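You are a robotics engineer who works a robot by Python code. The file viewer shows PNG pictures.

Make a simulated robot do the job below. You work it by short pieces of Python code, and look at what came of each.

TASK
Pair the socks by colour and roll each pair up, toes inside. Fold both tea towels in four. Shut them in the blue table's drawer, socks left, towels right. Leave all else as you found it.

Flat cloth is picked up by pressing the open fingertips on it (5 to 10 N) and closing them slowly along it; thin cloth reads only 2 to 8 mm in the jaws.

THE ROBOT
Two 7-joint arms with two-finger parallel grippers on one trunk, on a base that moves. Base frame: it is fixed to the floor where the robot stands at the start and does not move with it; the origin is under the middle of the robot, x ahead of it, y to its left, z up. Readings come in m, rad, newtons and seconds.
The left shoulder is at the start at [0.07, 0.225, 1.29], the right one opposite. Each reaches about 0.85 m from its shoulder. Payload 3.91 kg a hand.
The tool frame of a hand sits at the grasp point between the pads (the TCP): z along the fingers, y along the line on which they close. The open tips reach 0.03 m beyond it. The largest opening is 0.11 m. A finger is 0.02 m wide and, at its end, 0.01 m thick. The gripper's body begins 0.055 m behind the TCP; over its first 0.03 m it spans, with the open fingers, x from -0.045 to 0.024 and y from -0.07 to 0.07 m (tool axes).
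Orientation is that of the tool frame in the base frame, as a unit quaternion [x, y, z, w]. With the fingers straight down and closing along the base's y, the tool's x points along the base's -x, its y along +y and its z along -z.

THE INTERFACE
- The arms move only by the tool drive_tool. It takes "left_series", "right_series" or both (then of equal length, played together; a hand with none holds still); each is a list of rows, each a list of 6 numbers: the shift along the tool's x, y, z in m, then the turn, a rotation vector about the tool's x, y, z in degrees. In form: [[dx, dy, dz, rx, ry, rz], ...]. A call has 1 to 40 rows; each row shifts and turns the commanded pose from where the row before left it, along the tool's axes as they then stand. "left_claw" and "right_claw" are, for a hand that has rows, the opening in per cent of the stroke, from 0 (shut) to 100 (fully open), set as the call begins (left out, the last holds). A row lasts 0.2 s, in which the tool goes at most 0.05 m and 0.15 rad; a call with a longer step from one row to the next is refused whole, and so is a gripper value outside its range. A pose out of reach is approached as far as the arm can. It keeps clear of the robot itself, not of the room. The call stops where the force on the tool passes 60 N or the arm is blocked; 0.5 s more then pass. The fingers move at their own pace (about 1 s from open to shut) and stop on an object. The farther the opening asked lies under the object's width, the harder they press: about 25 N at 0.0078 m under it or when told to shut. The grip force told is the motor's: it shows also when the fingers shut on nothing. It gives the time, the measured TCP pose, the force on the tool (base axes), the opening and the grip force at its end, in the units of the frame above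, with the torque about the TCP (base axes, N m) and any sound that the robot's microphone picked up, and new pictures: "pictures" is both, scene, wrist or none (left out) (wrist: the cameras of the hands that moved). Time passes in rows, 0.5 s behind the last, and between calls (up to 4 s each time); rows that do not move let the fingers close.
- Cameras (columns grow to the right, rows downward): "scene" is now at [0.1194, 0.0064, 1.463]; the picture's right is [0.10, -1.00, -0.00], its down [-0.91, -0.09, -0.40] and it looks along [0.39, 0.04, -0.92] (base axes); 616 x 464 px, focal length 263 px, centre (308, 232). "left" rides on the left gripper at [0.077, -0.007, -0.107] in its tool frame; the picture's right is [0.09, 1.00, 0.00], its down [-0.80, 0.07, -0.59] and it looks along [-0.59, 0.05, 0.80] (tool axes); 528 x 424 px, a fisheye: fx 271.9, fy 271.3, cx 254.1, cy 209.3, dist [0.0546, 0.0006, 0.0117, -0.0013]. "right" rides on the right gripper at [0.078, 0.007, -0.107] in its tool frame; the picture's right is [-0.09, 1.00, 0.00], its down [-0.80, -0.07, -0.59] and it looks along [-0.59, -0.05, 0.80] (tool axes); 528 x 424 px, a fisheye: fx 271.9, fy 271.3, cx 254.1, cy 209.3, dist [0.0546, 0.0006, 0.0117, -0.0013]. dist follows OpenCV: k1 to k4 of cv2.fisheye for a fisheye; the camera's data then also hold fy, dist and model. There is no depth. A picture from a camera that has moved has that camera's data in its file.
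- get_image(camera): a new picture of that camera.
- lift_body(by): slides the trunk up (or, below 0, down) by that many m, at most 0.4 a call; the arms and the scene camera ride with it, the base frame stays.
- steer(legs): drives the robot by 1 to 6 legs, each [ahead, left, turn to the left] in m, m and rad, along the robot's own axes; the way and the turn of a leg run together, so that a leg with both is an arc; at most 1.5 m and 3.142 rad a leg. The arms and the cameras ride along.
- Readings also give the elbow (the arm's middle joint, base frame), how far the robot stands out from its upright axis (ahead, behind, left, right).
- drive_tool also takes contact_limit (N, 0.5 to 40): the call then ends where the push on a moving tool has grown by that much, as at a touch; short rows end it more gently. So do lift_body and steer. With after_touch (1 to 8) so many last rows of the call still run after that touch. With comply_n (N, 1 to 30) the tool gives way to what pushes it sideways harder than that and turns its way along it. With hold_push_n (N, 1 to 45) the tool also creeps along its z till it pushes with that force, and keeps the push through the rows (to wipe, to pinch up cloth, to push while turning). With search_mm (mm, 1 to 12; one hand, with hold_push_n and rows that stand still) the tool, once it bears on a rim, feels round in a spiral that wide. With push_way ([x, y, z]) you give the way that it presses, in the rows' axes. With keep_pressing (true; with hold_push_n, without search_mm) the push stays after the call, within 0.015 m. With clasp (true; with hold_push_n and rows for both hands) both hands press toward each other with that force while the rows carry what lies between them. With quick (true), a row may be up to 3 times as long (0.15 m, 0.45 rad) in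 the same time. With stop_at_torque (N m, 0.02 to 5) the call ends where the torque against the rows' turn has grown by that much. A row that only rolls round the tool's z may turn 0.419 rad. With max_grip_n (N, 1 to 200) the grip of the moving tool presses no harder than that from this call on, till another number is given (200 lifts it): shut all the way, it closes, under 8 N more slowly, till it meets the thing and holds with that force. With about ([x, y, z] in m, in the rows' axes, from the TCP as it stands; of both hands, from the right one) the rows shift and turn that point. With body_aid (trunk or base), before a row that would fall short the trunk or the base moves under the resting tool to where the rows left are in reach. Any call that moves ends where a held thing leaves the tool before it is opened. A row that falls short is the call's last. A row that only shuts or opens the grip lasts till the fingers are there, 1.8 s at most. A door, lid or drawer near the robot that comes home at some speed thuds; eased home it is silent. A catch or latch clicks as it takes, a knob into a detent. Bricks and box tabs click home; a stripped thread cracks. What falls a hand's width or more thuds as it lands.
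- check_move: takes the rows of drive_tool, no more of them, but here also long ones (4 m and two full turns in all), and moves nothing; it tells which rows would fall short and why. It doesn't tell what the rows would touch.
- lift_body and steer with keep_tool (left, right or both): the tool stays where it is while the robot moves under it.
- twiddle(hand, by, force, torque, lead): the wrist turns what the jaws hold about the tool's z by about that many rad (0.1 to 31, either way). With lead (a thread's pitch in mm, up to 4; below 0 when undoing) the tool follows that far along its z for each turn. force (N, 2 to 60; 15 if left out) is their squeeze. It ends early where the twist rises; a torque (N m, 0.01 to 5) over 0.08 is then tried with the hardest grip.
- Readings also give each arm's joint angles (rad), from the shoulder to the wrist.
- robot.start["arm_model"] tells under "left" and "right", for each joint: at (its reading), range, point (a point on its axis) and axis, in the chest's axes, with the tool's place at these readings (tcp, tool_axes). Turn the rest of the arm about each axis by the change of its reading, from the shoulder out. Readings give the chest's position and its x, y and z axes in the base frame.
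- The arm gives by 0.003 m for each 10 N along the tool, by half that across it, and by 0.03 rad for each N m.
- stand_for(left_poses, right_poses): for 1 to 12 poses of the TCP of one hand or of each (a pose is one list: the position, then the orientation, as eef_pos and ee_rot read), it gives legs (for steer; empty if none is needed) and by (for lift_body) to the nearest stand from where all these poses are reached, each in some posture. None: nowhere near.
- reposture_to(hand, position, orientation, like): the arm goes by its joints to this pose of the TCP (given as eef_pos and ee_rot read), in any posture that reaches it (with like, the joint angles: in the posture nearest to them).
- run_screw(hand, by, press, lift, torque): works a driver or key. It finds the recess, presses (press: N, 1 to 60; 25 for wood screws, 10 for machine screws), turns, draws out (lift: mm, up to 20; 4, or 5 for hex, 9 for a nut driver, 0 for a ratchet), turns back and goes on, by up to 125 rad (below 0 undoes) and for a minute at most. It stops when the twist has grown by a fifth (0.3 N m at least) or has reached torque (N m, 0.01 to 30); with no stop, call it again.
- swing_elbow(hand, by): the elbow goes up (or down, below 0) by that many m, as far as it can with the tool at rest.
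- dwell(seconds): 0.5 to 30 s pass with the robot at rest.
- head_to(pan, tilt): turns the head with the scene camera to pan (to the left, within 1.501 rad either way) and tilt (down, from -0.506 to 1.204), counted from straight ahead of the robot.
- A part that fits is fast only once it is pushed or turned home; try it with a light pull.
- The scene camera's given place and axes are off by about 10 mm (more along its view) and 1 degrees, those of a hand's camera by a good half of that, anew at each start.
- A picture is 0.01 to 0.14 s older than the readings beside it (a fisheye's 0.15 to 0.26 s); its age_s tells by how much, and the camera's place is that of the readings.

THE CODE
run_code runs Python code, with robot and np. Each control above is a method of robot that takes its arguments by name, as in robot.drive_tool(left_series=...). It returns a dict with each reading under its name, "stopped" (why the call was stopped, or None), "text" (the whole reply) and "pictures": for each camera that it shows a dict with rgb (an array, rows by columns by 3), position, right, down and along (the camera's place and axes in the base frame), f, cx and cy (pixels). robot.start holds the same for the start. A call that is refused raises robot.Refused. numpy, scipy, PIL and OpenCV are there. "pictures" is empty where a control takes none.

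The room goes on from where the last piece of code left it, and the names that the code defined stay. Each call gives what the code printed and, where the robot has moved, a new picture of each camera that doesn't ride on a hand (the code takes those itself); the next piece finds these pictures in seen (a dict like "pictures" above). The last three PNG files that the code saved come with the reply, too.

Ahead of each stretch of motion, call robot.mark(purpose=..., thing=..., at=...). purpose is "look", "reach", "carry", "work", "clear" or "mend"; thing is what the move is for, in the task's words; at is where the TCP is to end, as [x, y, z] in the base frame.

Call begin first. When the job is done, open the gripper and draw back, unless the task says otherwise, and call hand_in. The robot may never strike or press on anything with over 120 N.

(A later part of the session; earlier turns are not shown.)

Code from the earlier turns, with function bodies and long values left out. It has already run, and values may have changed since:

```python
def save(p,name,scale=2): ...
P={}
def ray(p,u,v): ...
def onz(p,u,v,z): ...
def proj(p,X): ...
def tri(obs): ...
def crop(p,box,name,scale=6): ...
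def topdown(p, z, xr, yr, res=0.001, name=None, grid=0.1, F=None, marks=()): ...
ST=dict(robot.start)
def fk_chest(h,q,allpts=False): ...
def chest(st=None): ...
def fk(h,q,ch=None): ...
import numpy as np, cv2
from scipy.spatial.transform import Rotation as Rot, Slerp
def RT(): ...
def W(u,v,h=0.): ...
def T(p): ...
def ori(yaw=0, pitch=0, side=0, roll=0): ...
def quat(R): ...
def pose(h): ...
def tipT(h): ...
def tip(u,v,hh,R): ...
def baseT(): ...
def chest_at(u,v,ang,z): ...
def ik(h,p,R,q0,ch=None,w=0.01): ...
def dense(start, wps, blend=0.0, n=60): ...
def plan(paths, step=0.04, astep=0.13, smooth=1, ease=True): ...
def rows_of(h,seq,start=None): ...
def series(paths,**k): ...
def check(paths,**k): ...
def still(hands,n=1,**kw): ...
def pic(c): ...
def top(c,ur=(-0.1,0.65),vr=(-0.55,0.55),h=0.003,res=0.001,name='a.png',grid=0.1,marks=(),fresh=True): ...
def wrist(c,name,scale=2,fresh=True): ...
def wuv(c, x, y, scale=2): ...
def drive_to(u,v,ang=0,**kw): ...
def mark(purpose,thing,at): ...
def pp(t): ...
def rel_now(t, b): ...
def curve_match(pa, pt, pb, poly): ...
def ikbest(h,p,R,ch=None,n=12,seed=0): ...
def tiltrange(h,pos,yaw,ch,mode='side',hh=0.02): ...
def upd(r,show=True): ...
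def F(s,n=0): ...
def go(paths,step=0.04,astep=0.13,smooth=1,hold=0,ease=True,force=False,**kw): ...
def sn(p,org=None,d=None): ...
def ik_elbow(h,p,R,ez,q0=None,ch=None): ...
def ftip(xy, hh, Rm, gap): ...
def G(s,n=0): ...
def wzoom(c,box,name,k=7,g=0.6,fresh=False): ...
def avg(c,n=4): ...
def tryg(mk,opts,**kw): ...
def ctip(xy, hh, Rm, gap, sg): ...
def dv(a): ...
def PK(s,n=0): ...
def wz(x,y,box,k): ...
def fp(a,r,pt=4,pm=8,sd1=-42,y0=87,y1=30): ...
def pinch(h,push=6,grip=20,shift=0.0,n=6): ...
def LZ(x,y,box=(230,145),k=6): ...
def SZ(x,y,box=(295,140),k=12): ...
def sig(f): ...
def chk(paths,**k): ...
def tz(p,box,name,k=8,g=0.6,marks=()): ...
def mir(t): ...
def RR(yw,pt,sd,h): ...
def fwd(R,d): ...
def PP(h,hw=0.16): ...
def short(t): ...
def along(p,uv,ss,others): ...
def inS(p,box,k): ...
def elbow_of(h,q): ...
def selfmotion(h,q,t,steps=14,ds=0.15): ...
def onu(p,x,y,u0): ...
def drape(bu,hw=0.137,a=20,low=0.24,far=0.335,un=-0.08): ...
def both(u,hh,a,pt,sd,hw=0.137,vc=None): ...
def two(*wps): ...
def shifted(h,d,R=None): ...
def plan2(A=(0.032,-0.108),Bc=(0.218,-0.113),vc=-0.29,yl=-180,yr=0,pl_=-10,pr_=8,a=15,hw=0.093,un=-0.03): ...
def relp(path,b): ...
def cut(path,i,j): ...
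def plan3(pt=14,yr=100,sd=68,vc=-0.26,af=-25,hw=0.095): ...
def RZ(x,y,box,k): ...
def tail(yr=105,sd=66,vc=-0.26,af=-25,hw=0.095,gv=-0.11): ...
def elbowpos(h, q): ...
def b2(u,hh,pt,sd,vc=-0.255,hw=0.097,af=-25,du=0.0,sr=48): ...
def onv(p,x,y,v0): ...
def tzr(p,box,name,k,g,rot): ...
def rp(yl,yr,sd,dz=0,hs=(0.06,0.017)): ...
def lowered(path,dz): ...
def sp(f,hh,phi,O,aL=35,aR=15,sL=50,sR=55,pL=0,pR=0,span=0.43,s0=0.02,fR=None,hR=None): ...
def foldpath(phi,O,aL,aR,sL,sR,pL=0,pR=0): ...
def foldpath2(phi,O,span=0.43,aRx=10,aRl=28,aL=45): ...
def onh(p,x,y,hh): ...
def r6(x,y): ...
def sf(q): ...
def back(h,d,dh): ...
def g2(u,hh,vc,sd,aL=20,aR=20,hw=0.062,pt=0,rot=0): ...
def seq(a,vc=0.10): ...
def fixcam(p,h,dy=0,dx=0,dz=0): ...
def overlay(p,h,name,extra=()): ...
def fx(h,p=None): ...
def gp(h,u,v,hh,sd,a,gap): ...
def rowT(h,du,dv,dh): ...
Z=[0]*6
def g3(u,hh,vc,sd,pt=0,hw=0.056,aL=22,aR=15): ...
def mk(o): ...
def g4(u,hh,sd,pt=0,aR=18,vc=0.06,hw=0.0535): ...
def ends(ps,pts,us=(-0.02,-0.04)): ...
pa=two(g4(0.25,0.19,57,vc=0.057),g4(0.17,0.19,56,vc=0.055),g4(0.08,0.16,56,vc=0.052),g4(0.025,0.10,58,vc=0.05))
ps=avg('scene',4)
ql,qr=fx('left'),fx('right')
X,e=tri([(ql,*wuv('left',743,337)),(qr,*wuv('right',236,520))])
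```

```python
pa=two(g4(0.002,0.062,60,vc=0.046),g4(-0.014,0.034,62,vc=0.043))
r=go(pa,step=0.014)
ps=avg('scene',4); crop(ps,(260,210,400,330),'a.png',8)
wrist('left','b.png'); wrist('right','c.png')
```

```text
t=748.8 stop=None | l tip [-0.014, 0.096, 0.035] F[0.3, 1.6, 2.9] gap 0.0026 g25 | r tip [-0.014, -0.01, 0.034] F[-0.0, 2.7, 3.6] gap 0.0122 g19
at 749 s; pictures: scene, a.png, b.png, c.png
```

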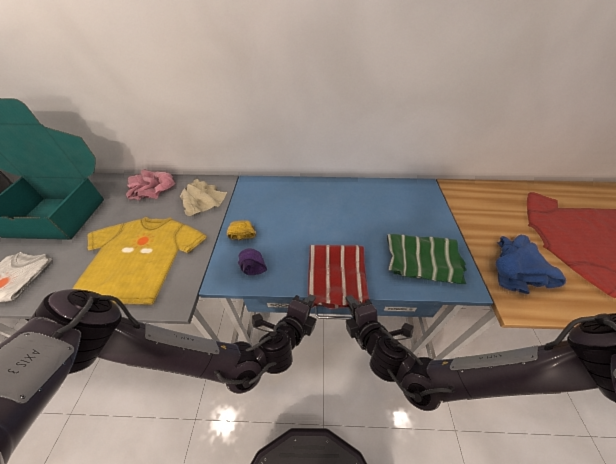

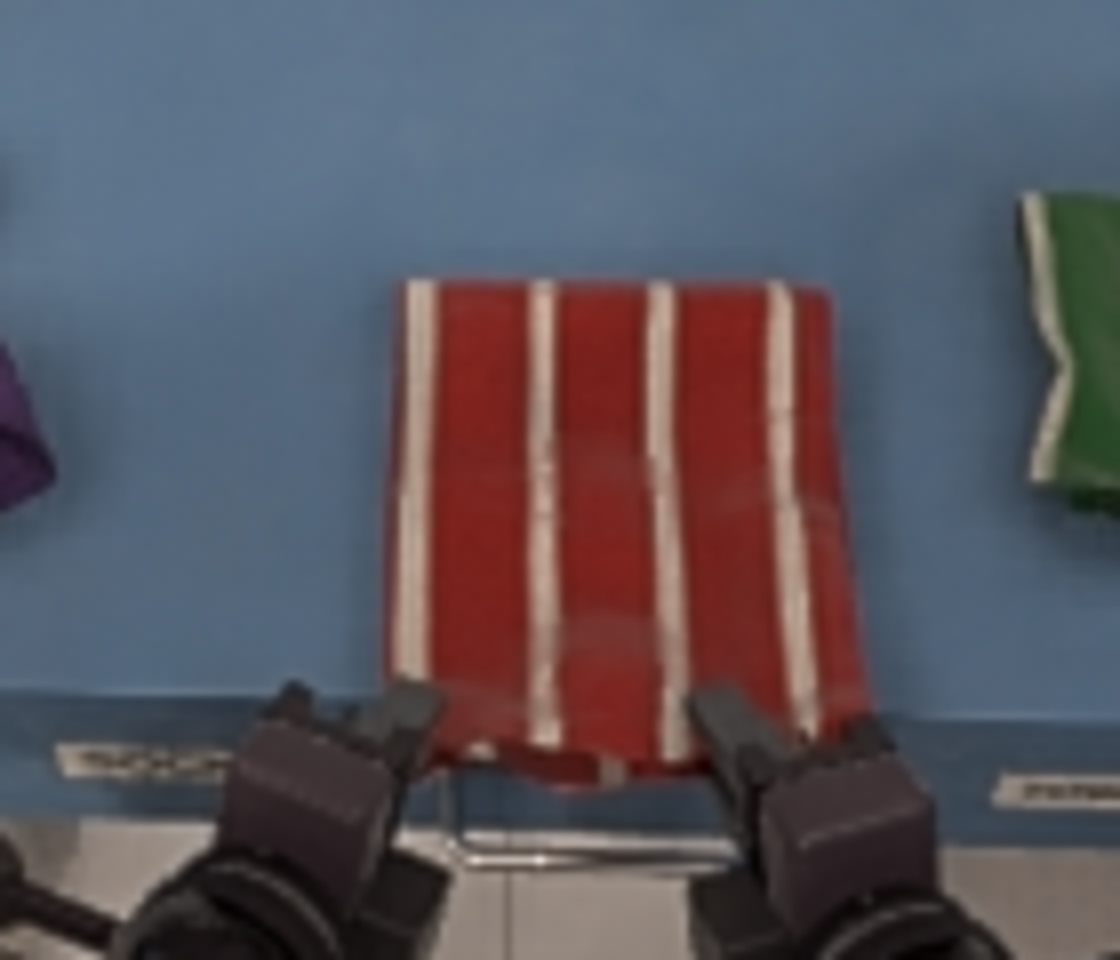

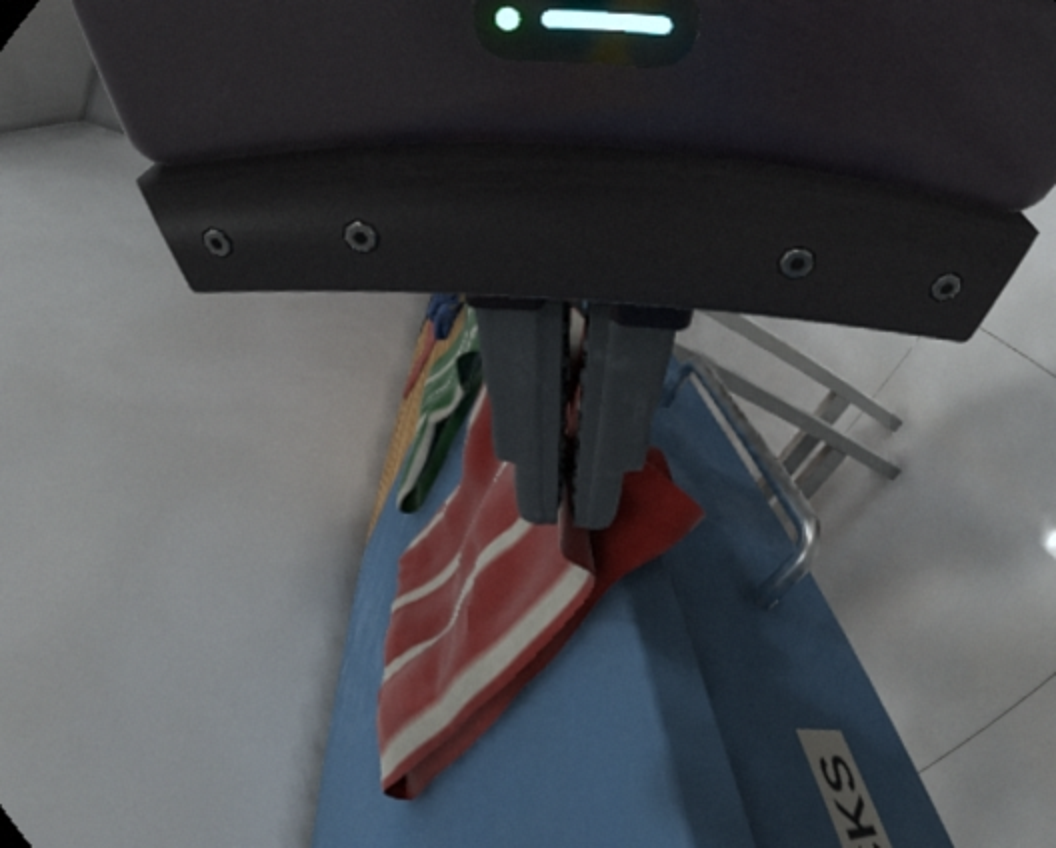

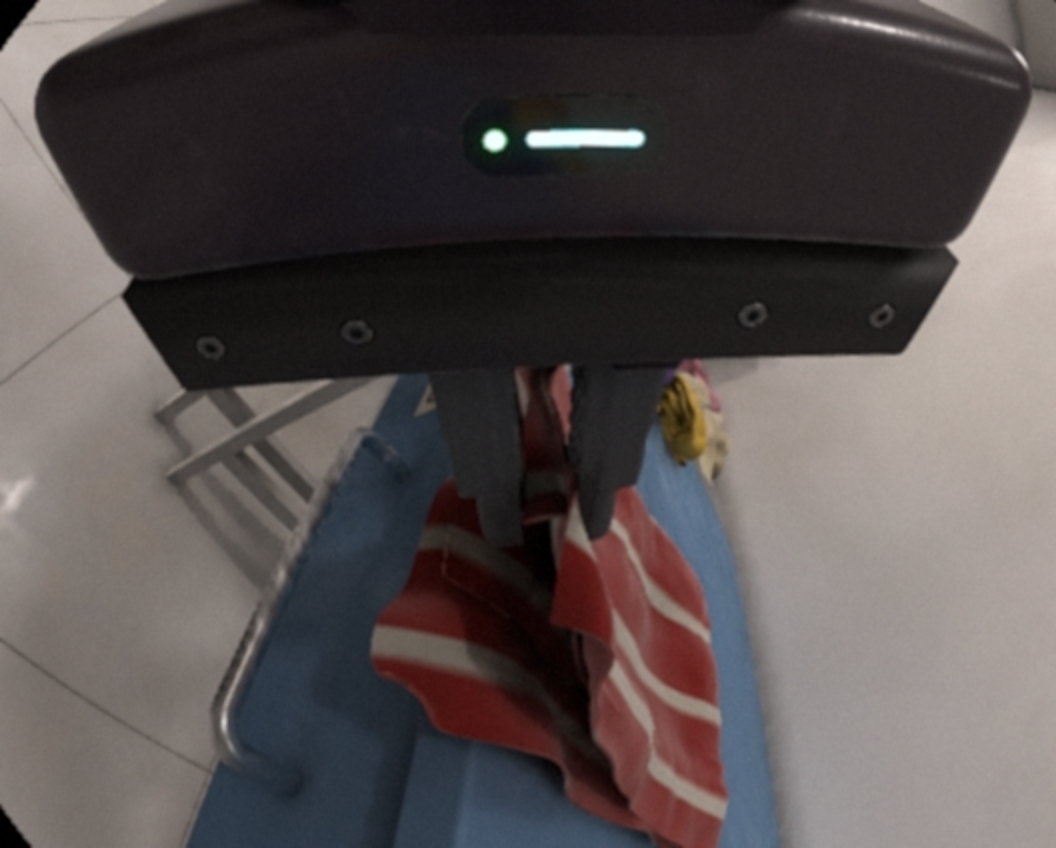

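```python
mark('clear','red tea towel',W(-0.09,0.04,0.05))
r=upd(robot.drive_tool(left_series=[[0,0.004,0,0,0,0]]*2+[Z]*2,right_series=[[0,-0.003,0,0,0,0]]*2+[Z]*2,left_claw=19,right_claw=25))
pa={h:[back(h,0.03,0.004),back(h,0.075,0.02)] for h in ('left','right')}
r=go(pa,step=0.018)
ps=avg('scene',4); crop(ps,(260,210,480,330),'a.png',5)
avg('left',3); avg('right',3)
overlay(fx('left'),'left','b.png'); overlay(fx('right'),'right','c.png')
```

```text
t=750.0 stop=None | l tip [-0.01, 0.095, 0.041] F[-0.8, 1.0, 3.4] gap 0.0208 g0 | r tip [-0.012, -0.009, 0.039] F[-0.2, 3.5, 3.9] gap 0.0273 g0
    {'left_mean force': [-1.07, 0.68, 3.46], 'right_mean force': [-1.37, 3.23, 3.84]}
t=751.9 stop=None | l tip [-0.08, 0.123, 0.061] F[0.9, 1.9, -0.4] gap 0.0208 g0 | r tip [-0.083, -0.032, 0.059] F[0.1, 1.3, 2.6] gap 0.0273 g0
at 752 s; pictures: scene, a.png, b.png, c.png
```

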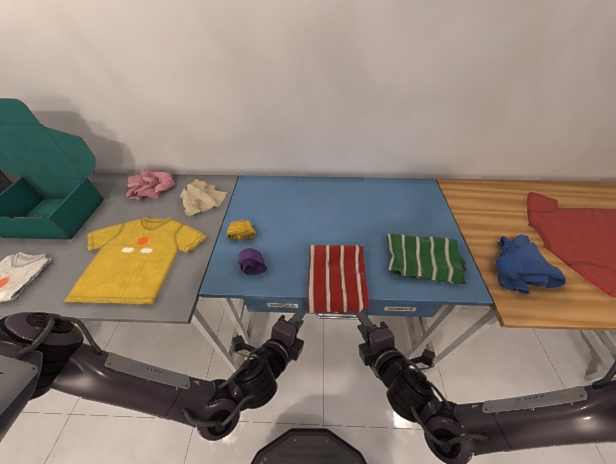

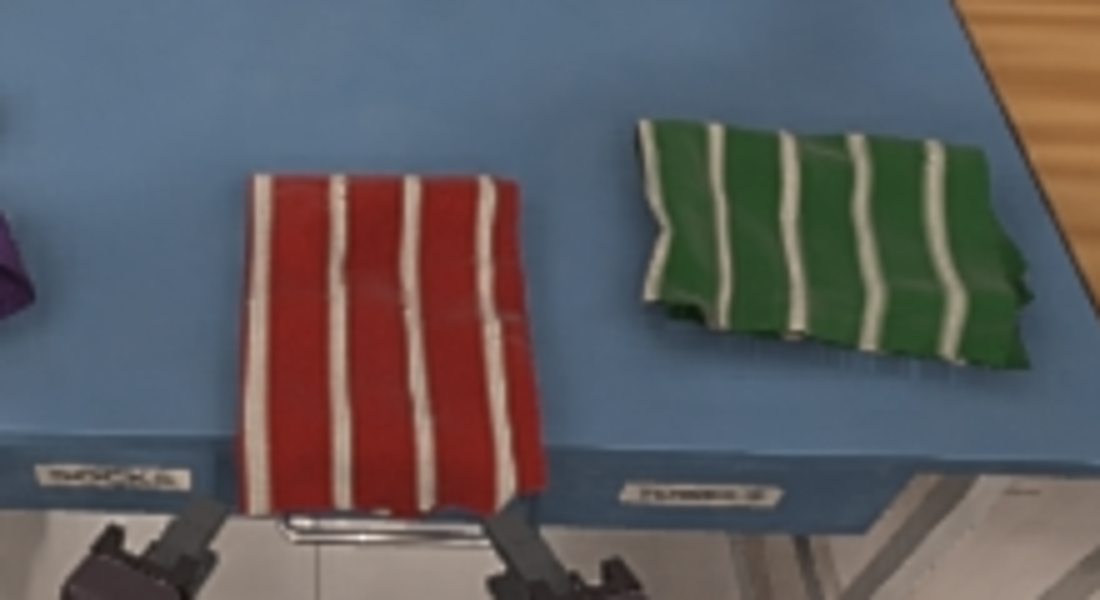

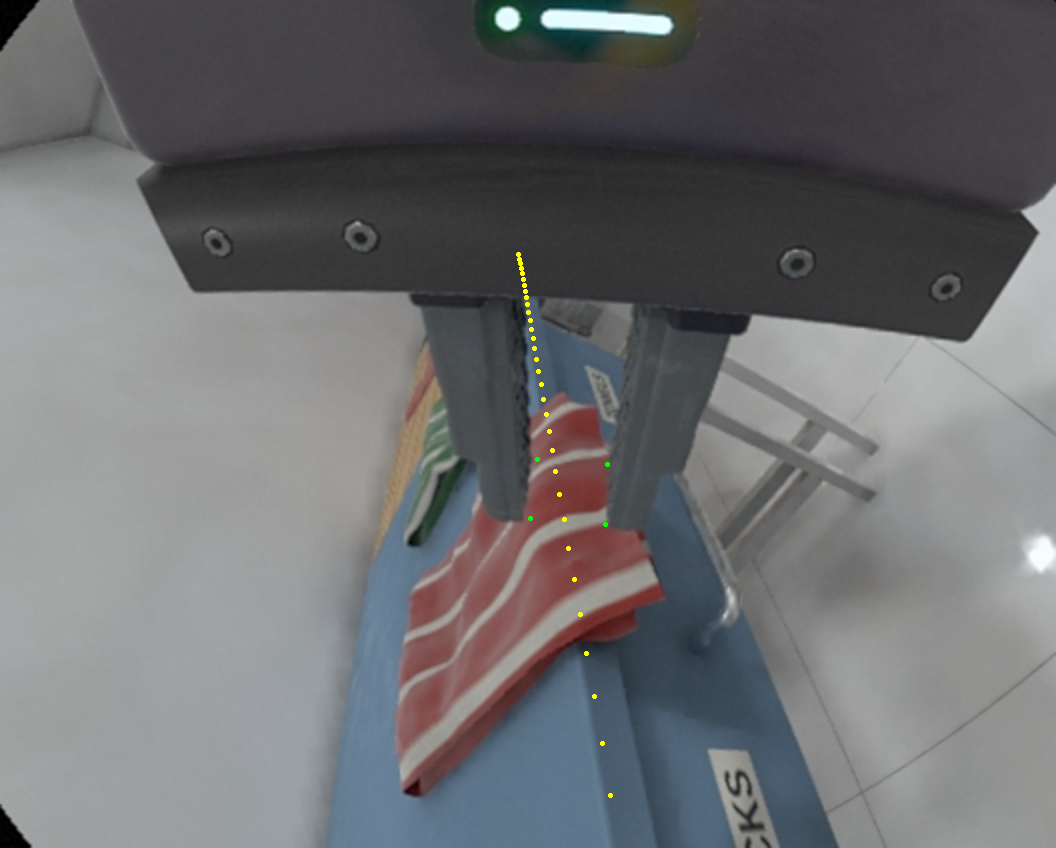

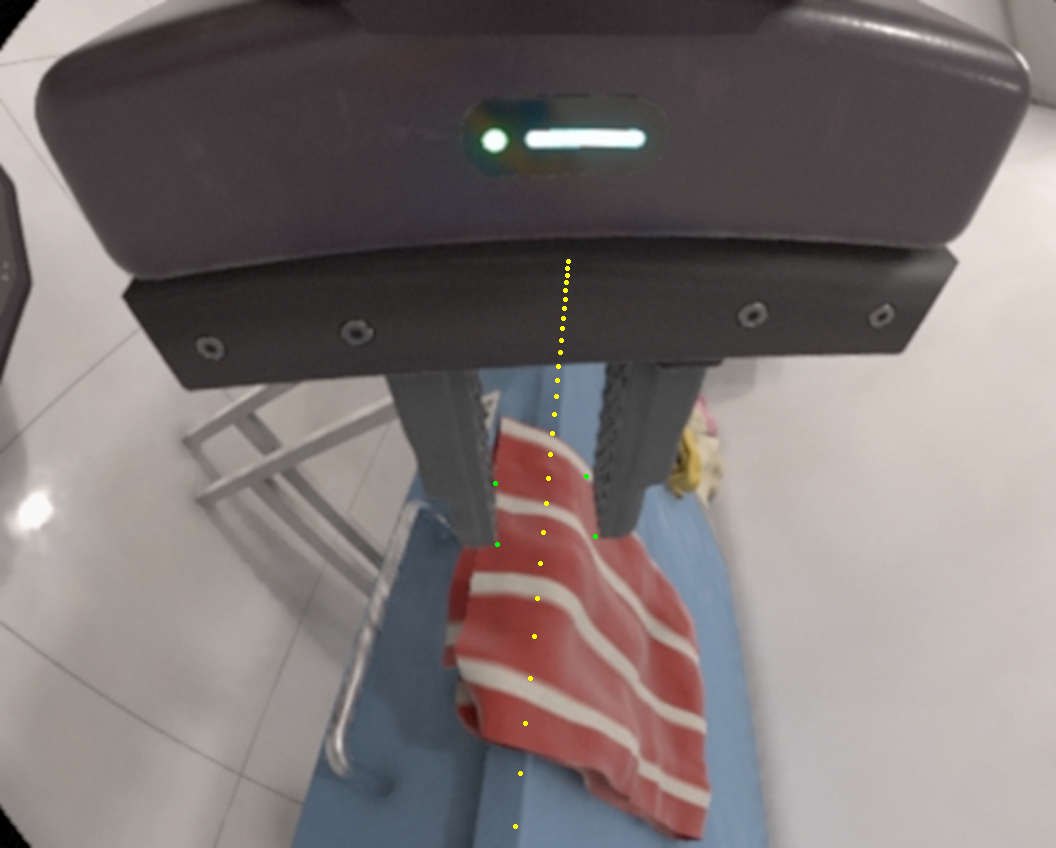

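```python
ql,qr=fx('left'),fx('right')
X,e=tri([(ql,*wuv('left',733,607)),(qr,*wuv('right',416,507))]); print('left bend',np.round(T(X),3),e)
print('posts',np.round(onu(ql,*wuv('left',700,645),0.0),3),np.round(onu(qr,*wuv('right',382,783),0.0),3))
for hh in (-0.068,-0.074): print(hh,'bar',onh(qr,*wuv('right',340,720),hh),onh(qr,*wuv('right',380,605),hh),onh(ql,*wuv('left',712,545),hh))
X,e=tri([(ql,*wuv('left',665,597)),(qr,*wuv('right',504,418))]); print('top fold corner',np.round(T(X),3),e)
X,e=tri([(ql,*wuv('left',597,409)),(qr,*wuv('right',459,668))]); print('A',np.round(T(X),3),e)
tz(P['right'],(140,230,270,420),'a.png',k=6)
def hp(u,sd=68,a=8,v=-0.005,hh=-0.072):
    R=ori(90+a,0,-sd); return (W(u,v,hh)-R[:,2]*0.012,R)   # bar 0.018 behind the fingertips
for ub in (-0.74,-0.78):
    for dz in (0.12,0.18):
        for sd in (62,72):
            pa={'right':[hp(-0.12,sd),hp(-0.036,sd),hp(-0.40,sd)]}
            print(ub,dz,sd,short(chk(lowered(relp(pa,(ub,0.086,0)),-dz),step=0.04))[:160])
```

```text
left bend [-0.015  0.083 -0.079] [array([ 1.2, -0.4]), array([1. , 0.4])]
posts [ 0.     0.1   -0.063] [-0.    -0.081 -0.062]
-0.068 bar [-0.0272 -0.0621 -0.068 ] [-0.0245  0.0009 -0.068 ] [-0.0268  0.052  -0.068 ]
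-0.074 bar [-0.0223 -0.0596 -0.074 ] [-0.0196  0.0055 -0.074 ] [-0.0226  0.0462 -0.074 ]
top fold corner [-0.035  0.11  -0.008] [array([ 3.1, -0.8]), array([2.1, 0.7])]
A [-0.028 -0.044 -0.01 ] [array([ 1.6, -0.3]), array([2.6, 0.7])]
-0.74 0.12 62 every row is in reach
-0.74 0.12 72 every row is in reach
-0.74 0.18 62 every row is in reach
-0.74 0.18 72 every row is in reach
-0.78 0.12 62 every row is in reach
-0.78 0.12 72 every row is in reach
-0.78 0.18 62 every row is in reach
-0.78 0.18 72 every row is in reach
at 752 s; pictures: scene, a.png
```

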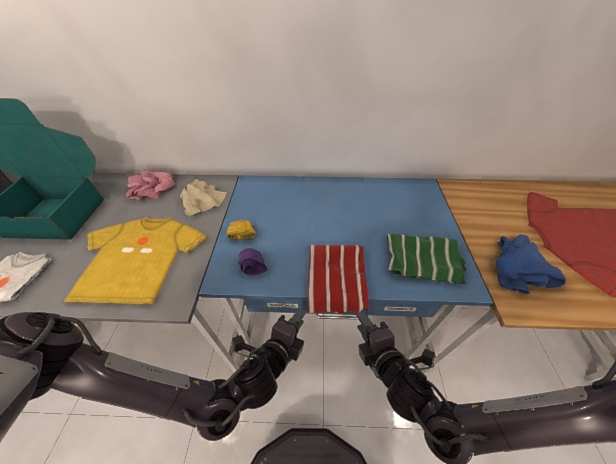

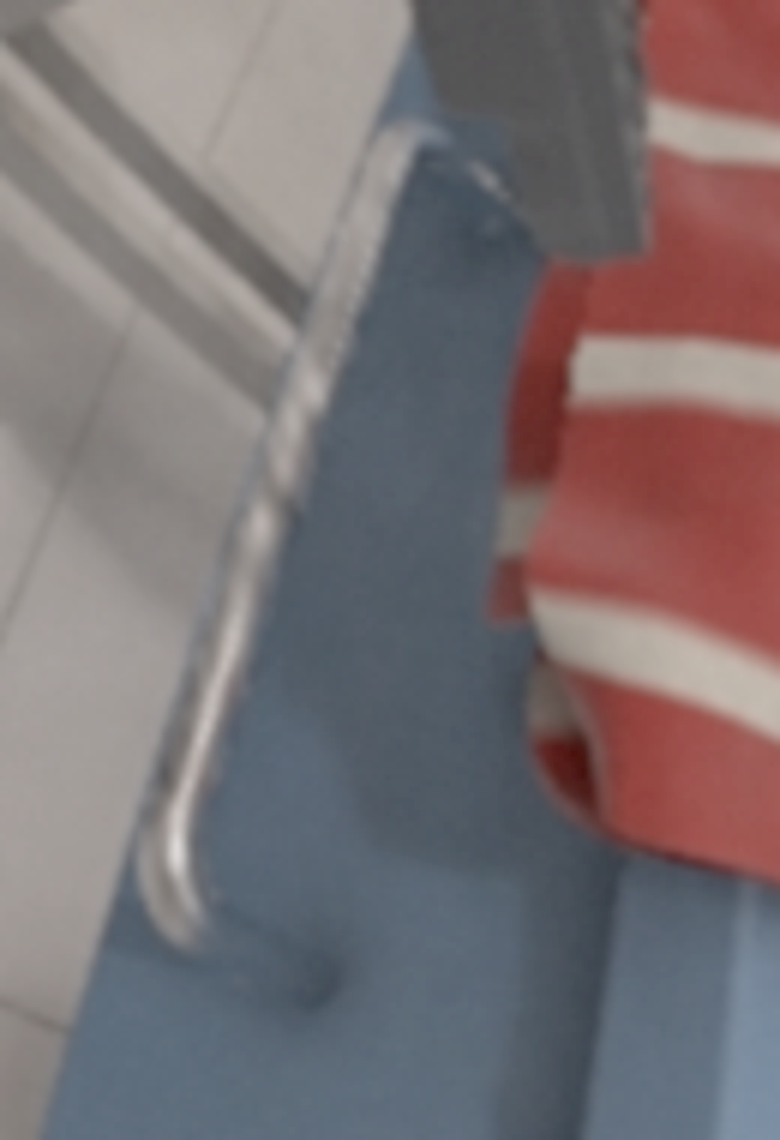

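```python
mark('reach','drawer',W(-0.03,0.0,-0.075))
drive_to(-0.75,0.10,0)
r=upd(robot.lift_body(by=-0.15))
def hp(u,sd=78,a=4,v=0.0,hh=-0.075):
    R=ori(90+a,0,-sd); return (W(u,v,hh)-R[:,2]*0.012,R)
Lready=tip(-0.27,0.29,0.17,ori(12,38,0))
Lm=Rot.from_matrix([pose('left')[1],Lready[1]]).mean().as_matrix()
pa={'left':[tip(-0.29,0.22,0.07,Lm),Lready],'right':[hp(-0.2,72,10,-0.01,-0.078),hp(-0.095)]}
print(short(chk(pa,step=0.035)))
r=go(pa,step=0.035,right_claw=36,left_claw=92,max_grip_n=22)
avg('right',3); overlay(fx('right'),'right','a.png')
print(ST['left_joint angles'],ST['right_joint angles'])
```

```text
t=753.6 stop=None | l tip [-0.311, 0.123, 0.063] F[1.0, 1.5, 0.1] gap 0.0208 g0 | r tip [-0.319, -0.032, 0.06] F[0.0, 1.2, 5.5] gap 0.0273 g0
base [-0.7521  0.102  -0.0152]
t=756.0 stop=None | l tip [-0.309, 0.123, -0.088] F[-0.1, 4.0, 0.8] gap 0.0208 g0 | r tip [-0.316, -0.032, -0.091] F[1.7, 3.1, 2.8] gap 0.0273 g0
left hand would fall short: row 14 (row 14: the arm would meet the robot's body; short by 0.003 m and 0.017 rad)
Traceback (most recent call last):
  File "code320", line 10, in <module>
    r=go(pa,step=0.035,right_claw=36,left_claw=92,max_grip_n=22)
  File "code22", line 7, in go
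    if 'every row' not in r['text']: raise RuntimeError('not moved: '+r['text'])
                                     ^^^^^^^^^^^^^^^^^^^^^^^^^^^^^^^^^^^^^^^^^^^
RuntimeError: not moved: left hand would fall short: row 14 (row 14: the arm would meet the robot's body; short by 0.003 m and 0.017 rad; another posture of the arm reaches the last pose; with body_aid the robot looks for a place from which the rows are in reach)
at 756 s; pictures: scene
```

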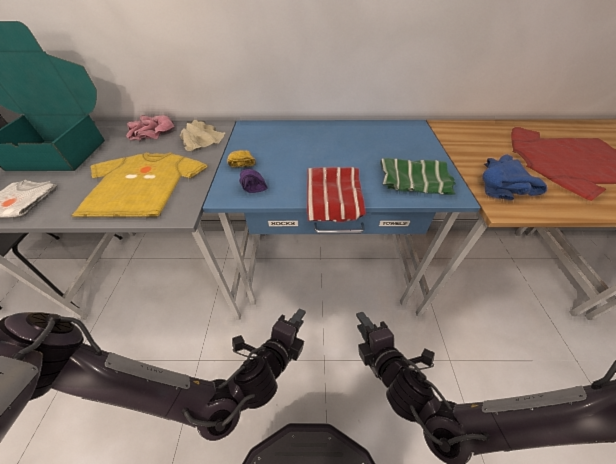

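```python
def mk(o):
    u,v,yaw,pt=o
    Lready=tip(u,v,0.17,ori(yaw,pt,0))
    Lm=Rot.from_matrix([pose('left')[1],Lready[1]]).mean().as_matrix()
    return {'left':[tip((u-0.31)/2,(v+0.123)/2,0.07,Lm),Lready],'right':[hp(-0.2,72,10,-0.01,-0.078),hp(-0.095)]}
for o in [(-0.18,0.30,12,25),(-0.2,0.3,25,20),(-0.22,0.3,35,15),(-0.18,0.3,35,20),(-0.2,0.25,0,25)]:
    print(o,short(chk(mk(o),step=0.035))[:150])
```

```text
(-0.18, 0.3, 12, 25) left hand would fall short: row 14, 17, 18 (row 14: the arm would meet the robot's body; short by 0.015 m and 0.105 rad)
(-0.2, 0.3, 25, 20) left hand would fall short: row 12, 19, 20 (row 12: the arm would meet the robot's body; short by 0.005 m and 0.035 rad)
(-0.22, 0.3, 35, 15) left hand would fall short: row 11, 19, 20, 21 (row 11: the arm would meet the robot's body; short by 0.016 m and 0.122 rad)
(-0.18, 0.3, 35, 20) left hand would fall short: row 12, 20, 21 (row 12: the arm would meet the robot's body; short by 0.011 m and 0.087 rad)
(-0.2, 0.25, 0, 25) left hand would fall short: row 13, 14, 15, 16, 17 (row 13: the arm would meet the robot's body; short by 0.01 m and 0.07 rad)
at 756 s; pictures: scene
```

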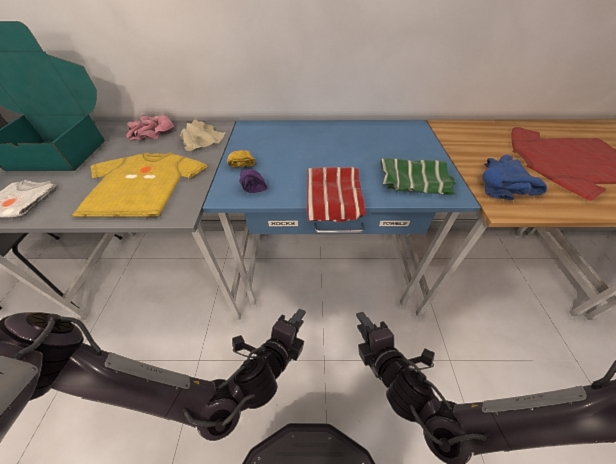

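```python
pa={'left':[tip(-0.295,0.17,0.02,ori(-112,0,62)),tip(-0.27,0.20,0.10,ori(-112,0,64))],'right':[hp(-0.2,72,10,-0.01,-0.078),hp(-0.095)]}
print(short(chk(pa,step=0.035)))
r=go(pa,step=0.035,right_claw=36,left_claw=60,max_grip_n=22)
avg('right',3); overlay(fx('right'),'right','a.png')
print(ST['left_joint angles'],ST['right_joint angles'],T(ST['left_elbow']),T(ST['right_elbow']))
```

```text
every row is in reach
t=758.6 stop=None | l tip [-0.27, 0.201, 0.098] F[0.4, 1.2, 3.5] gap 0.0663 g0 | r tip [-0.078, 0.0, -0.08] F[0.4, 3.4, 4.7] gap 0.0393 g0
[1.192, 1.117, -2.039, 2.32, 0.539, -0.792, -0.489] [0.766, 0.333, -1.808, 0.972, 0.824, -0.545, -0.286] [-0.5486  0.5879  0.327 ] [-0.4855 -0.2039  0.178 ]
at 759 s; pictures: scene, a.png
```

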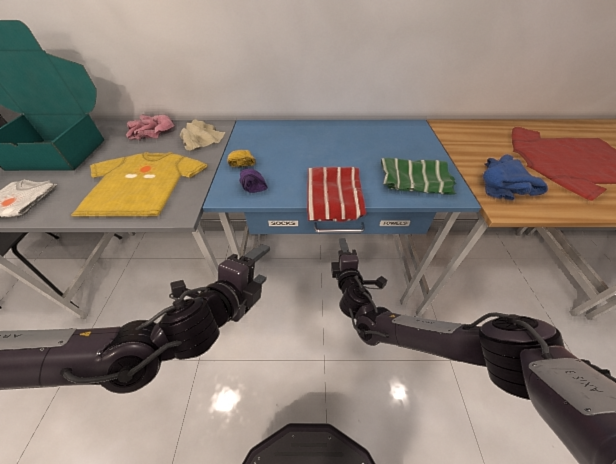

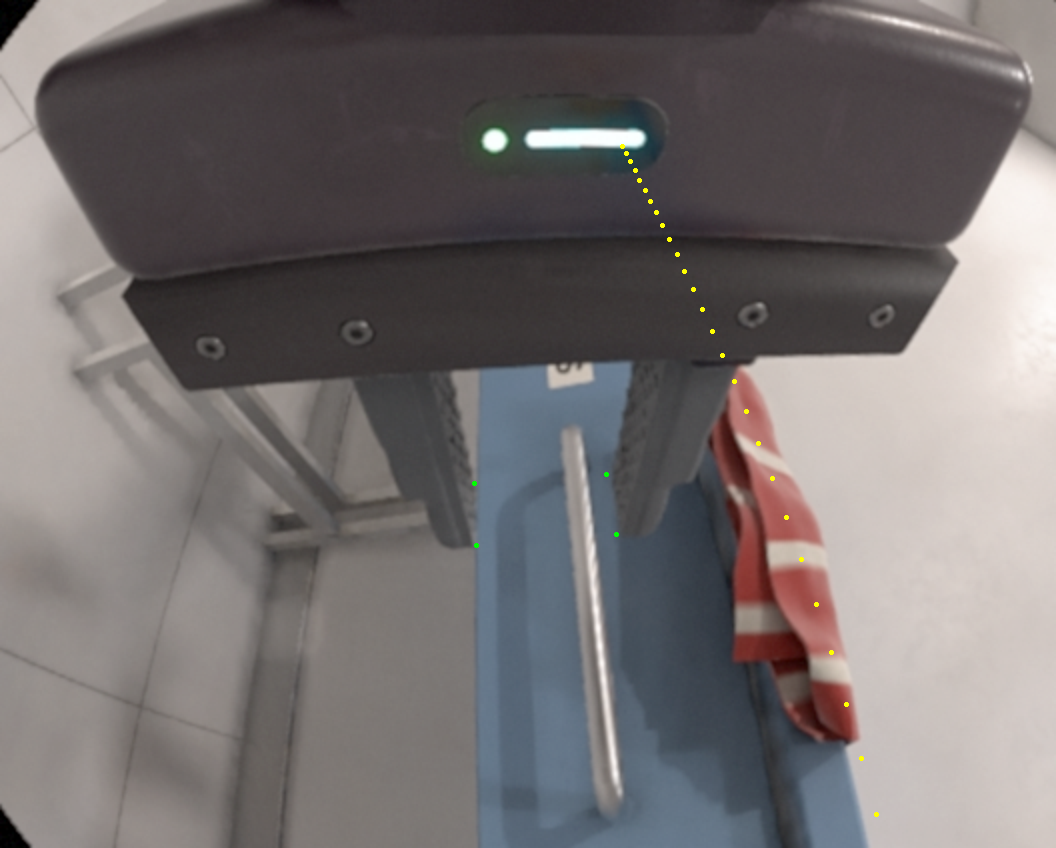

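```python
q3=fx('right')
def line_uh(views):
    A=[];b=[]
    for p,h,xy in views:
        o,d=ray(p,*wuv(h,*xy)); o2=T(o); d2=T(o+d)-o2
        n=np.array([-d2[2],d2[0]]); n/=np.linalg.norm(n); A.append(n); b.append(n@o2[[0,2]])
    A=np.array(A);b=np.array(b); x=np.linalg.lstsq(A,b,rcond=None)[0]; return np.round(x,4),np.round(A@x-b,4)
print('bar',line_uh([(q3,'right',(586,580)),(q3,'right',(602,730)),(qr,'right',(340,720)),(qr,'right',(380,605))]))
print('bar(L)',line_uh([(q3,'right',(586,580)),(q3,'right',(602,730)),(ql,'left',(712,545))]))
print('table edge',line_uh([(q3,'right',(858,800)),(qr,'right',(524,800))]))
print('gap',line_uh([(q3,'right',(781,800)),(qr,'right',(480,800))]))
print('panel bottom',line_uh([(q3,'right',(478,750)),(qr,'right',(305,800))]))
print('posts',np.round(onu(q3,*wuv('right',620,800),0.005),3),'ends',np.round(onu(q3,*wuv('right',571,430),-0.026),3),np.round(onu(q3,*wuv('right',610,805),-0.026),3))
```

```text
bar (array([-0.0192, -0.0762]), array([-0.0003,  0.0003,  0.0011, -0.0011]))
bar(L) (array([-0.0213, -0.076 ]), array([-0.0003,  0.0003, -0.    ]))
table edge (array([0.004 , 0.0076]), array([0., 0.]))
gap (array([ 0.0121, -0.018 ]), array([-0.,  0.]))
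panel bottom (array([ 0.0167, -0.1317]), array([-0., -0.]))
posts [ 0.005 -0.077 -0.075] ends [-0.026  0.071 -0.073] [-0.026 -0.079 -0.076]
at 759 s; pictures: none, as the robot has not moved
```

```python
r=go({'right':[hp(-0.023,hh=-0.076)]},step=0.015)
r=upd(robot.drive_tool(right_series=[Z]*6,right_claw=0,max_grip_n=45))
avg('right',2); overlay(fx('right'),'right','a.png')
print(r['text'][:600])
```

```text
t=760.2 stop=None | l tip [-0.27, 0.201, 0.098] F[0.3, 1.4, 3.1] gap 0.0663 g0 | r tip [-0.005, 0.002, -0.08] F[1.1, 2.8, 5.3] gap 0.0393 g0
t=762.2 stop=None | l tip [-0.27, 0.201, 0.098] F[0.3, 1.4, 2.8] gap 0.0663 g0 | r tip [-0.004, 0.002, -0.078] F[0.5, 3.7, 7.8] gap 0.0099 g25
    {'left_mean force': [-0.29, 1.38, 2.95], 'right_mean force': [-0.68, 3.38, 6.82]}
time_s: 762.2
left_eef_pos: [0.117, 0.1486, 0.8616]
left_ee_rot: [0.604, 0.595, 0.372, 0.377]
left_force: [-0.2, 1.4, 2.8]
left_mean force: [-0.29, 1.38, 2.95]
left_wrist_torque: [-0.12, 0.51, -0.17]
left_finger_gap: 0.0663
left_grasp_force: 0.1
left_joint angles: [1.192, 1.117, -2.039, 2.32, 0.539, -0.792, -0.489]
left_elbow: [-0.255, 0.409, 1.077]
right_eef_pos: [0.4373, 0.0459, 0.6784]
right_ee_rot: [0.656, -0.417, 0.334, -0.533]
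right_force: [-0.9, 3.6, 7.8]
right_mean force: [-0.68, 3.38, 6.82]
right_wrist_torque: [-0.27, 0.52, -0.46]
right_finger_gap: 0.0099
right_grasp_force: 25.1
right
at 762 s; pictures: scene, a.png
```

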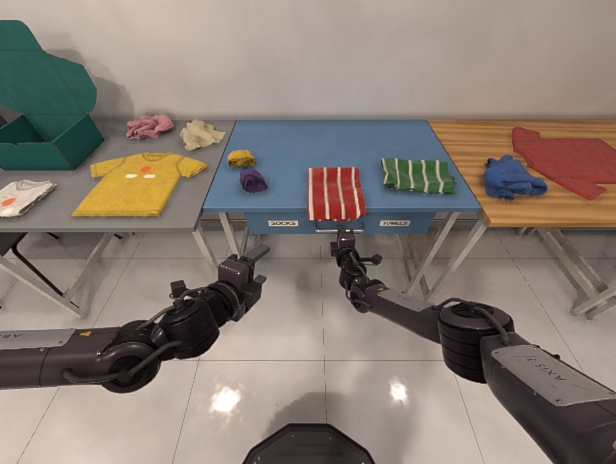

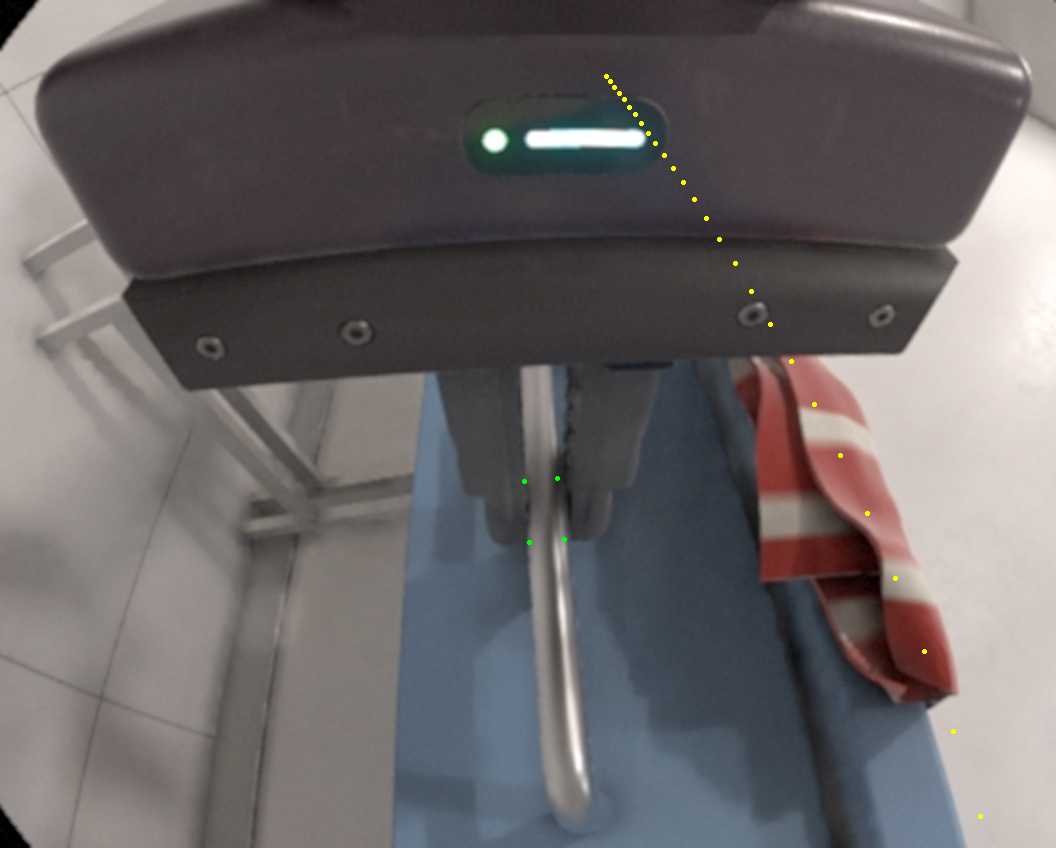

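```python
mark('work','drawer',W(-0.28,0.0,-0.075))
st=[0.003,0.006,0.009,0.012,0.015]+[0.018]*10+[0.014,0.010,0.006]
print(sum(st))
r=upd(robot.drive_tool(right_series=[rowT('right',-s,0,0) for s in st],comply_n=10))
print({k:v for k,v in r.items() if k in('sound','stopped')}, [l for l in r['text'].split('\n') if 'sound' in l or 'heard' in l])
ps=avg('scene',4); crop(ps,(200,130,480,340),'a.png',4)
wrist('left','b.png')
```

```text
0.255
t=766.3 stop=None | l tip [-0.269, 0.201, 0.098] F[-0.2, 1.2, 2.7] gap 0.0663 g0 | r tip [-0.252, 0.0, -0.078] F[16.7, 0.2, 3.0] gap 0.0099 g25
{'stopped': None} []
at 766 s; pictures: scene, a.png, b.png
```

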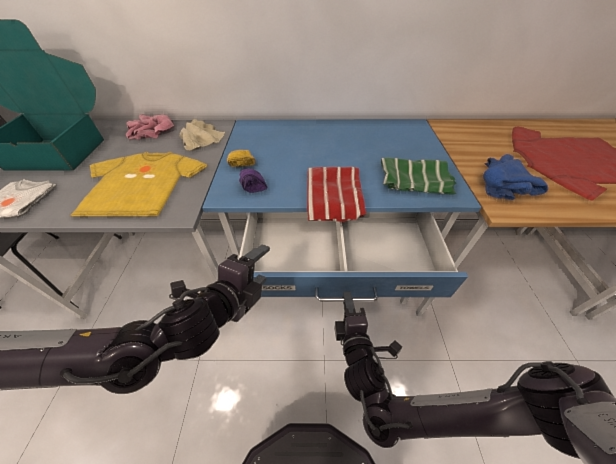

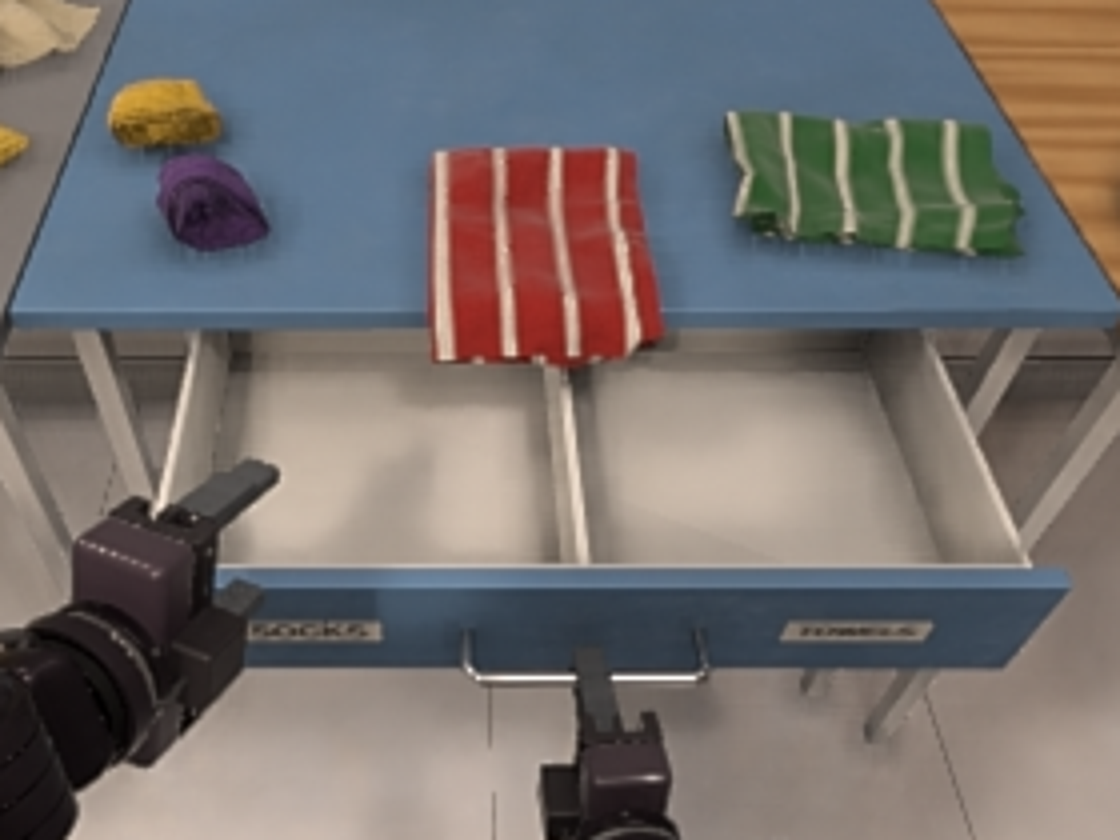

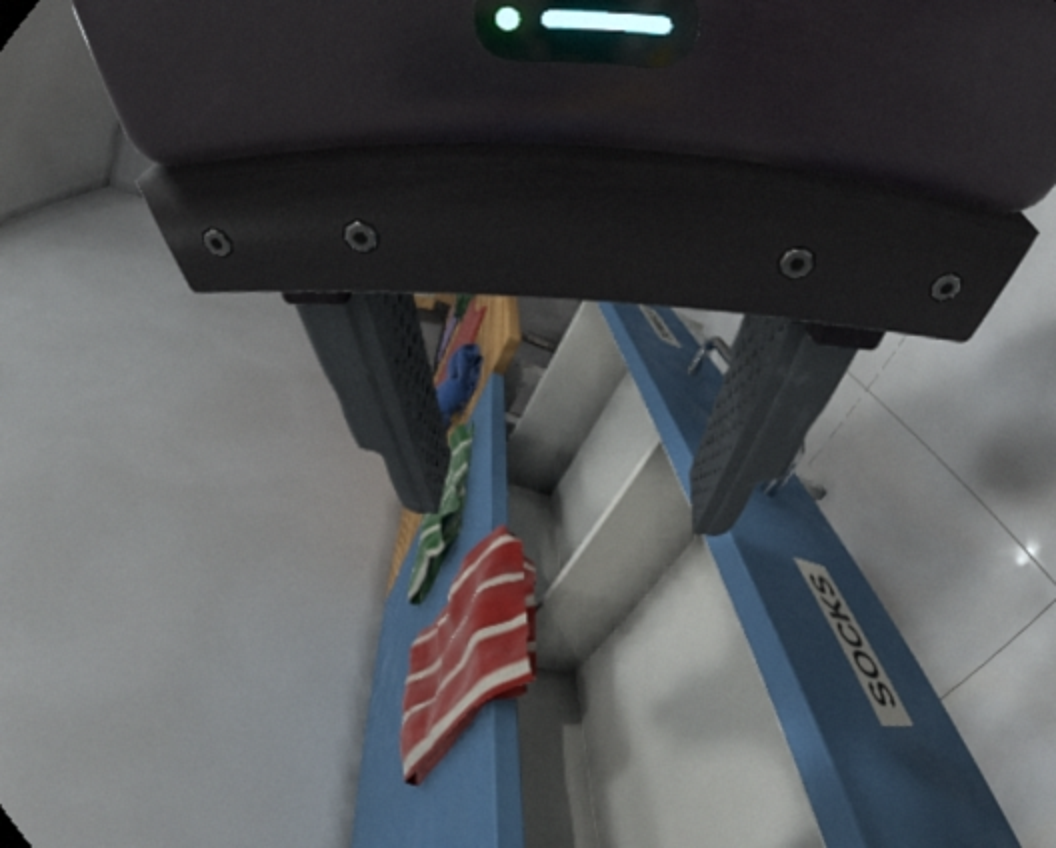

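```python
ql=fx('left',avg('left',4)); ps=avg('scene',6)
def S4(x,y): return (200+x/4-0.375,130+y/4-0.375)
for nm,s,l in [('right back floor corner',(868,366),(553,494)),('divider back floor (left side)',(541,366),(578,668)),('divider top at front',(582,565),(663,443)),('right wall top at front',(1028,565),(588,301))]:
    X,e=tri([(ps,*S4(*s)),(ql,*wuv('left',*l))]); print(nm,np.round(T(X),3),e)
for hh in (-0.11,-0.12,-0.125):
    print(hh,'floor: RB',onh(ps,*S4(868,366),hh),'LB',onh(ps,*S4(230,366),hh),'R near',onh(ps,*S4(938,560),hh),'div L',onh(ps,*S4(555,560),hh),' wristL divF',onh(ql,*wuv('left',697,538),hh),'RF',onh(ql,*wuv('left',629,372),hh),'RB',onh(ql,*wuv('left',553,494),hh),'DB',onh(ql,*wuv('left',578,668),hh))
for hh in (-0.02,-0.03,-0.04):
    print(hh,'tops: right wall',onh(ps,*S4(1028,565),hh),onh(ps,*S4(925,332),hh),'left wall',onh(ps,*S4(195,335),hh),'divider',onh(ps,*S4(582,565),hh),onh(ps,*S4(563,375),hh),' L: div',onh(ql,*wuv('left',663,443),hh),onh(ql,*wuv('left',540,605),hh),'rw',onh(ql,*wuv('left',588,301),hh),onh(ql,*wuv('left',510,432),hh))
print('panel top',onh(ps,*S4(600,570),-0.018),onh(ps,*S4(600,588),-0.018),'table edge',onh(ps,*S4(800,310),0.01))
tz(P['left'],(230,140,470,424),'a.png',k=4,g=0.7)
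crop(ps,(330,195,480,305),'b.png',8)
```

```text
right back floor corner [ 0.101 -0.315 -0.147] [array([-1.1, -3.1]), array([-3.3,  2.4])]
divider back floor (left side) [ 0.083  0.004 -0.133] [array([-1.1, -2.3]), array([-3.5,  2.7])]
divider top at front [-0.195 -0.005 -0.052] [array([-0.1, -1.3]), array([-2.1,  1.3])]
right wall top at front [-0.191 -0.323 -0.048] [array([-0.6, -3.4]), array([-3.2,  2.1])]
-0.11 floor: RB [ 0.0502 -0.2945 -0.11  ] LB [ 0.0499  0.2867 -0.11  ] R near [-0.1581 -0.2928 -0.11  ] div L [-0.1582  0.0064 -0.11  ]  wristL divF [-0.1396  0.0275 -0.11  ] RF [-0.1424 -0.2509 -0.11  ] RB [ 0.0646 -0.2488 -0.11  ] DB [ 0.0631  0.0267 -0.11  ]
-0.12 floor: RB [ 0.0596 -0.3002 -0.12  ] LB [ 0.0593  0.2893 -0.12  ] R near [-0.1516 -0.2984 -0.12  ] div L [-0.1517  0.005  -0.12  ]  wristL divF [-0.1316  0.0166 -0.12  ] RF [-0.1344 -0.2722 -0.12  ] RB [ 0.0802 -0.27   -0.12  ] DB [ 0.0787  0.0158 -0.12  ]
-0.125 floor: RB [ 0.0644 -0.303  -0.125 ] LB [ 0.0641  0.2907 -0.125 ] R near [-0.1484 -0.3013 -0.125 ] div L [-0.1485  0.0043 -0.125 ]  wristL divF [-0.1276  0.0111 -0.125 ] RF [-0.1305 -0.2828 -0.125 ] RB [ 0.0881 -0.2806 -0.125 ] DB [ 0.0865  0.0103 -0.125 ]
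-0.02 tops: right wall [-0.2201 -0.3016 -0.02  ] [ 0.0034 -0.3003 -0.02  ] left wall [-0.0004  0.2957 -0.02  ] divider [-0.2203  0.0007 -0.02  ] [-0.0447 -0.0006 -0.02  ]  L: div [-0.2157  0.0427 -0.02  ] [-0.0329  0.0383 -0.02  ] rw [-0.2023 -0.2477 -0.02  ] [ 0.0068 -0.2714 -0.02  ]
-0.03 tops: right wall [-0.2137 -0.3082 -0.03  ] [ 0.0135 -0.3069 -0.03  ] left wall [ 0.0096  0.2989 -0.03  ] divider [-0.2139 -0.001  -0.03  ] [-0.0354 -0.0023 -0.03  ]  L: div [-0.2079  0.0271 -0.03  ] [-0.0148  0.0224 -0.03  ] rw [-0.1938 -0.2797 -0.03  ] [ 0.0271 -0.3047 -0.03  ]
-0.04 tops: right wall [-0.2074 -0.3149 -0.04  ] [ 0.0235 -0.3135 -0.04  ] left wall [ 0.0196  0.3021 -0.04  ] divider [-0.2075 -0.0027 -0.04  ] [-0.0261 -0.004  -0.04  ]  L: div [-0.2001  0.0115 -0.04  ] [ 0.0033  0.0066 -0.04  ] rw [-0.1853 -0.3117 -0.04  ] [ 0.0474 -0.338  -0.04  ]
panel top [-0.2255 -0.0107 -0.018 ] [-0.2395 -0.0093 -0.018 ] table edge [-0.0022 -0.189   0.01  ]
at 766 s; pictures: a.png, b.png
```

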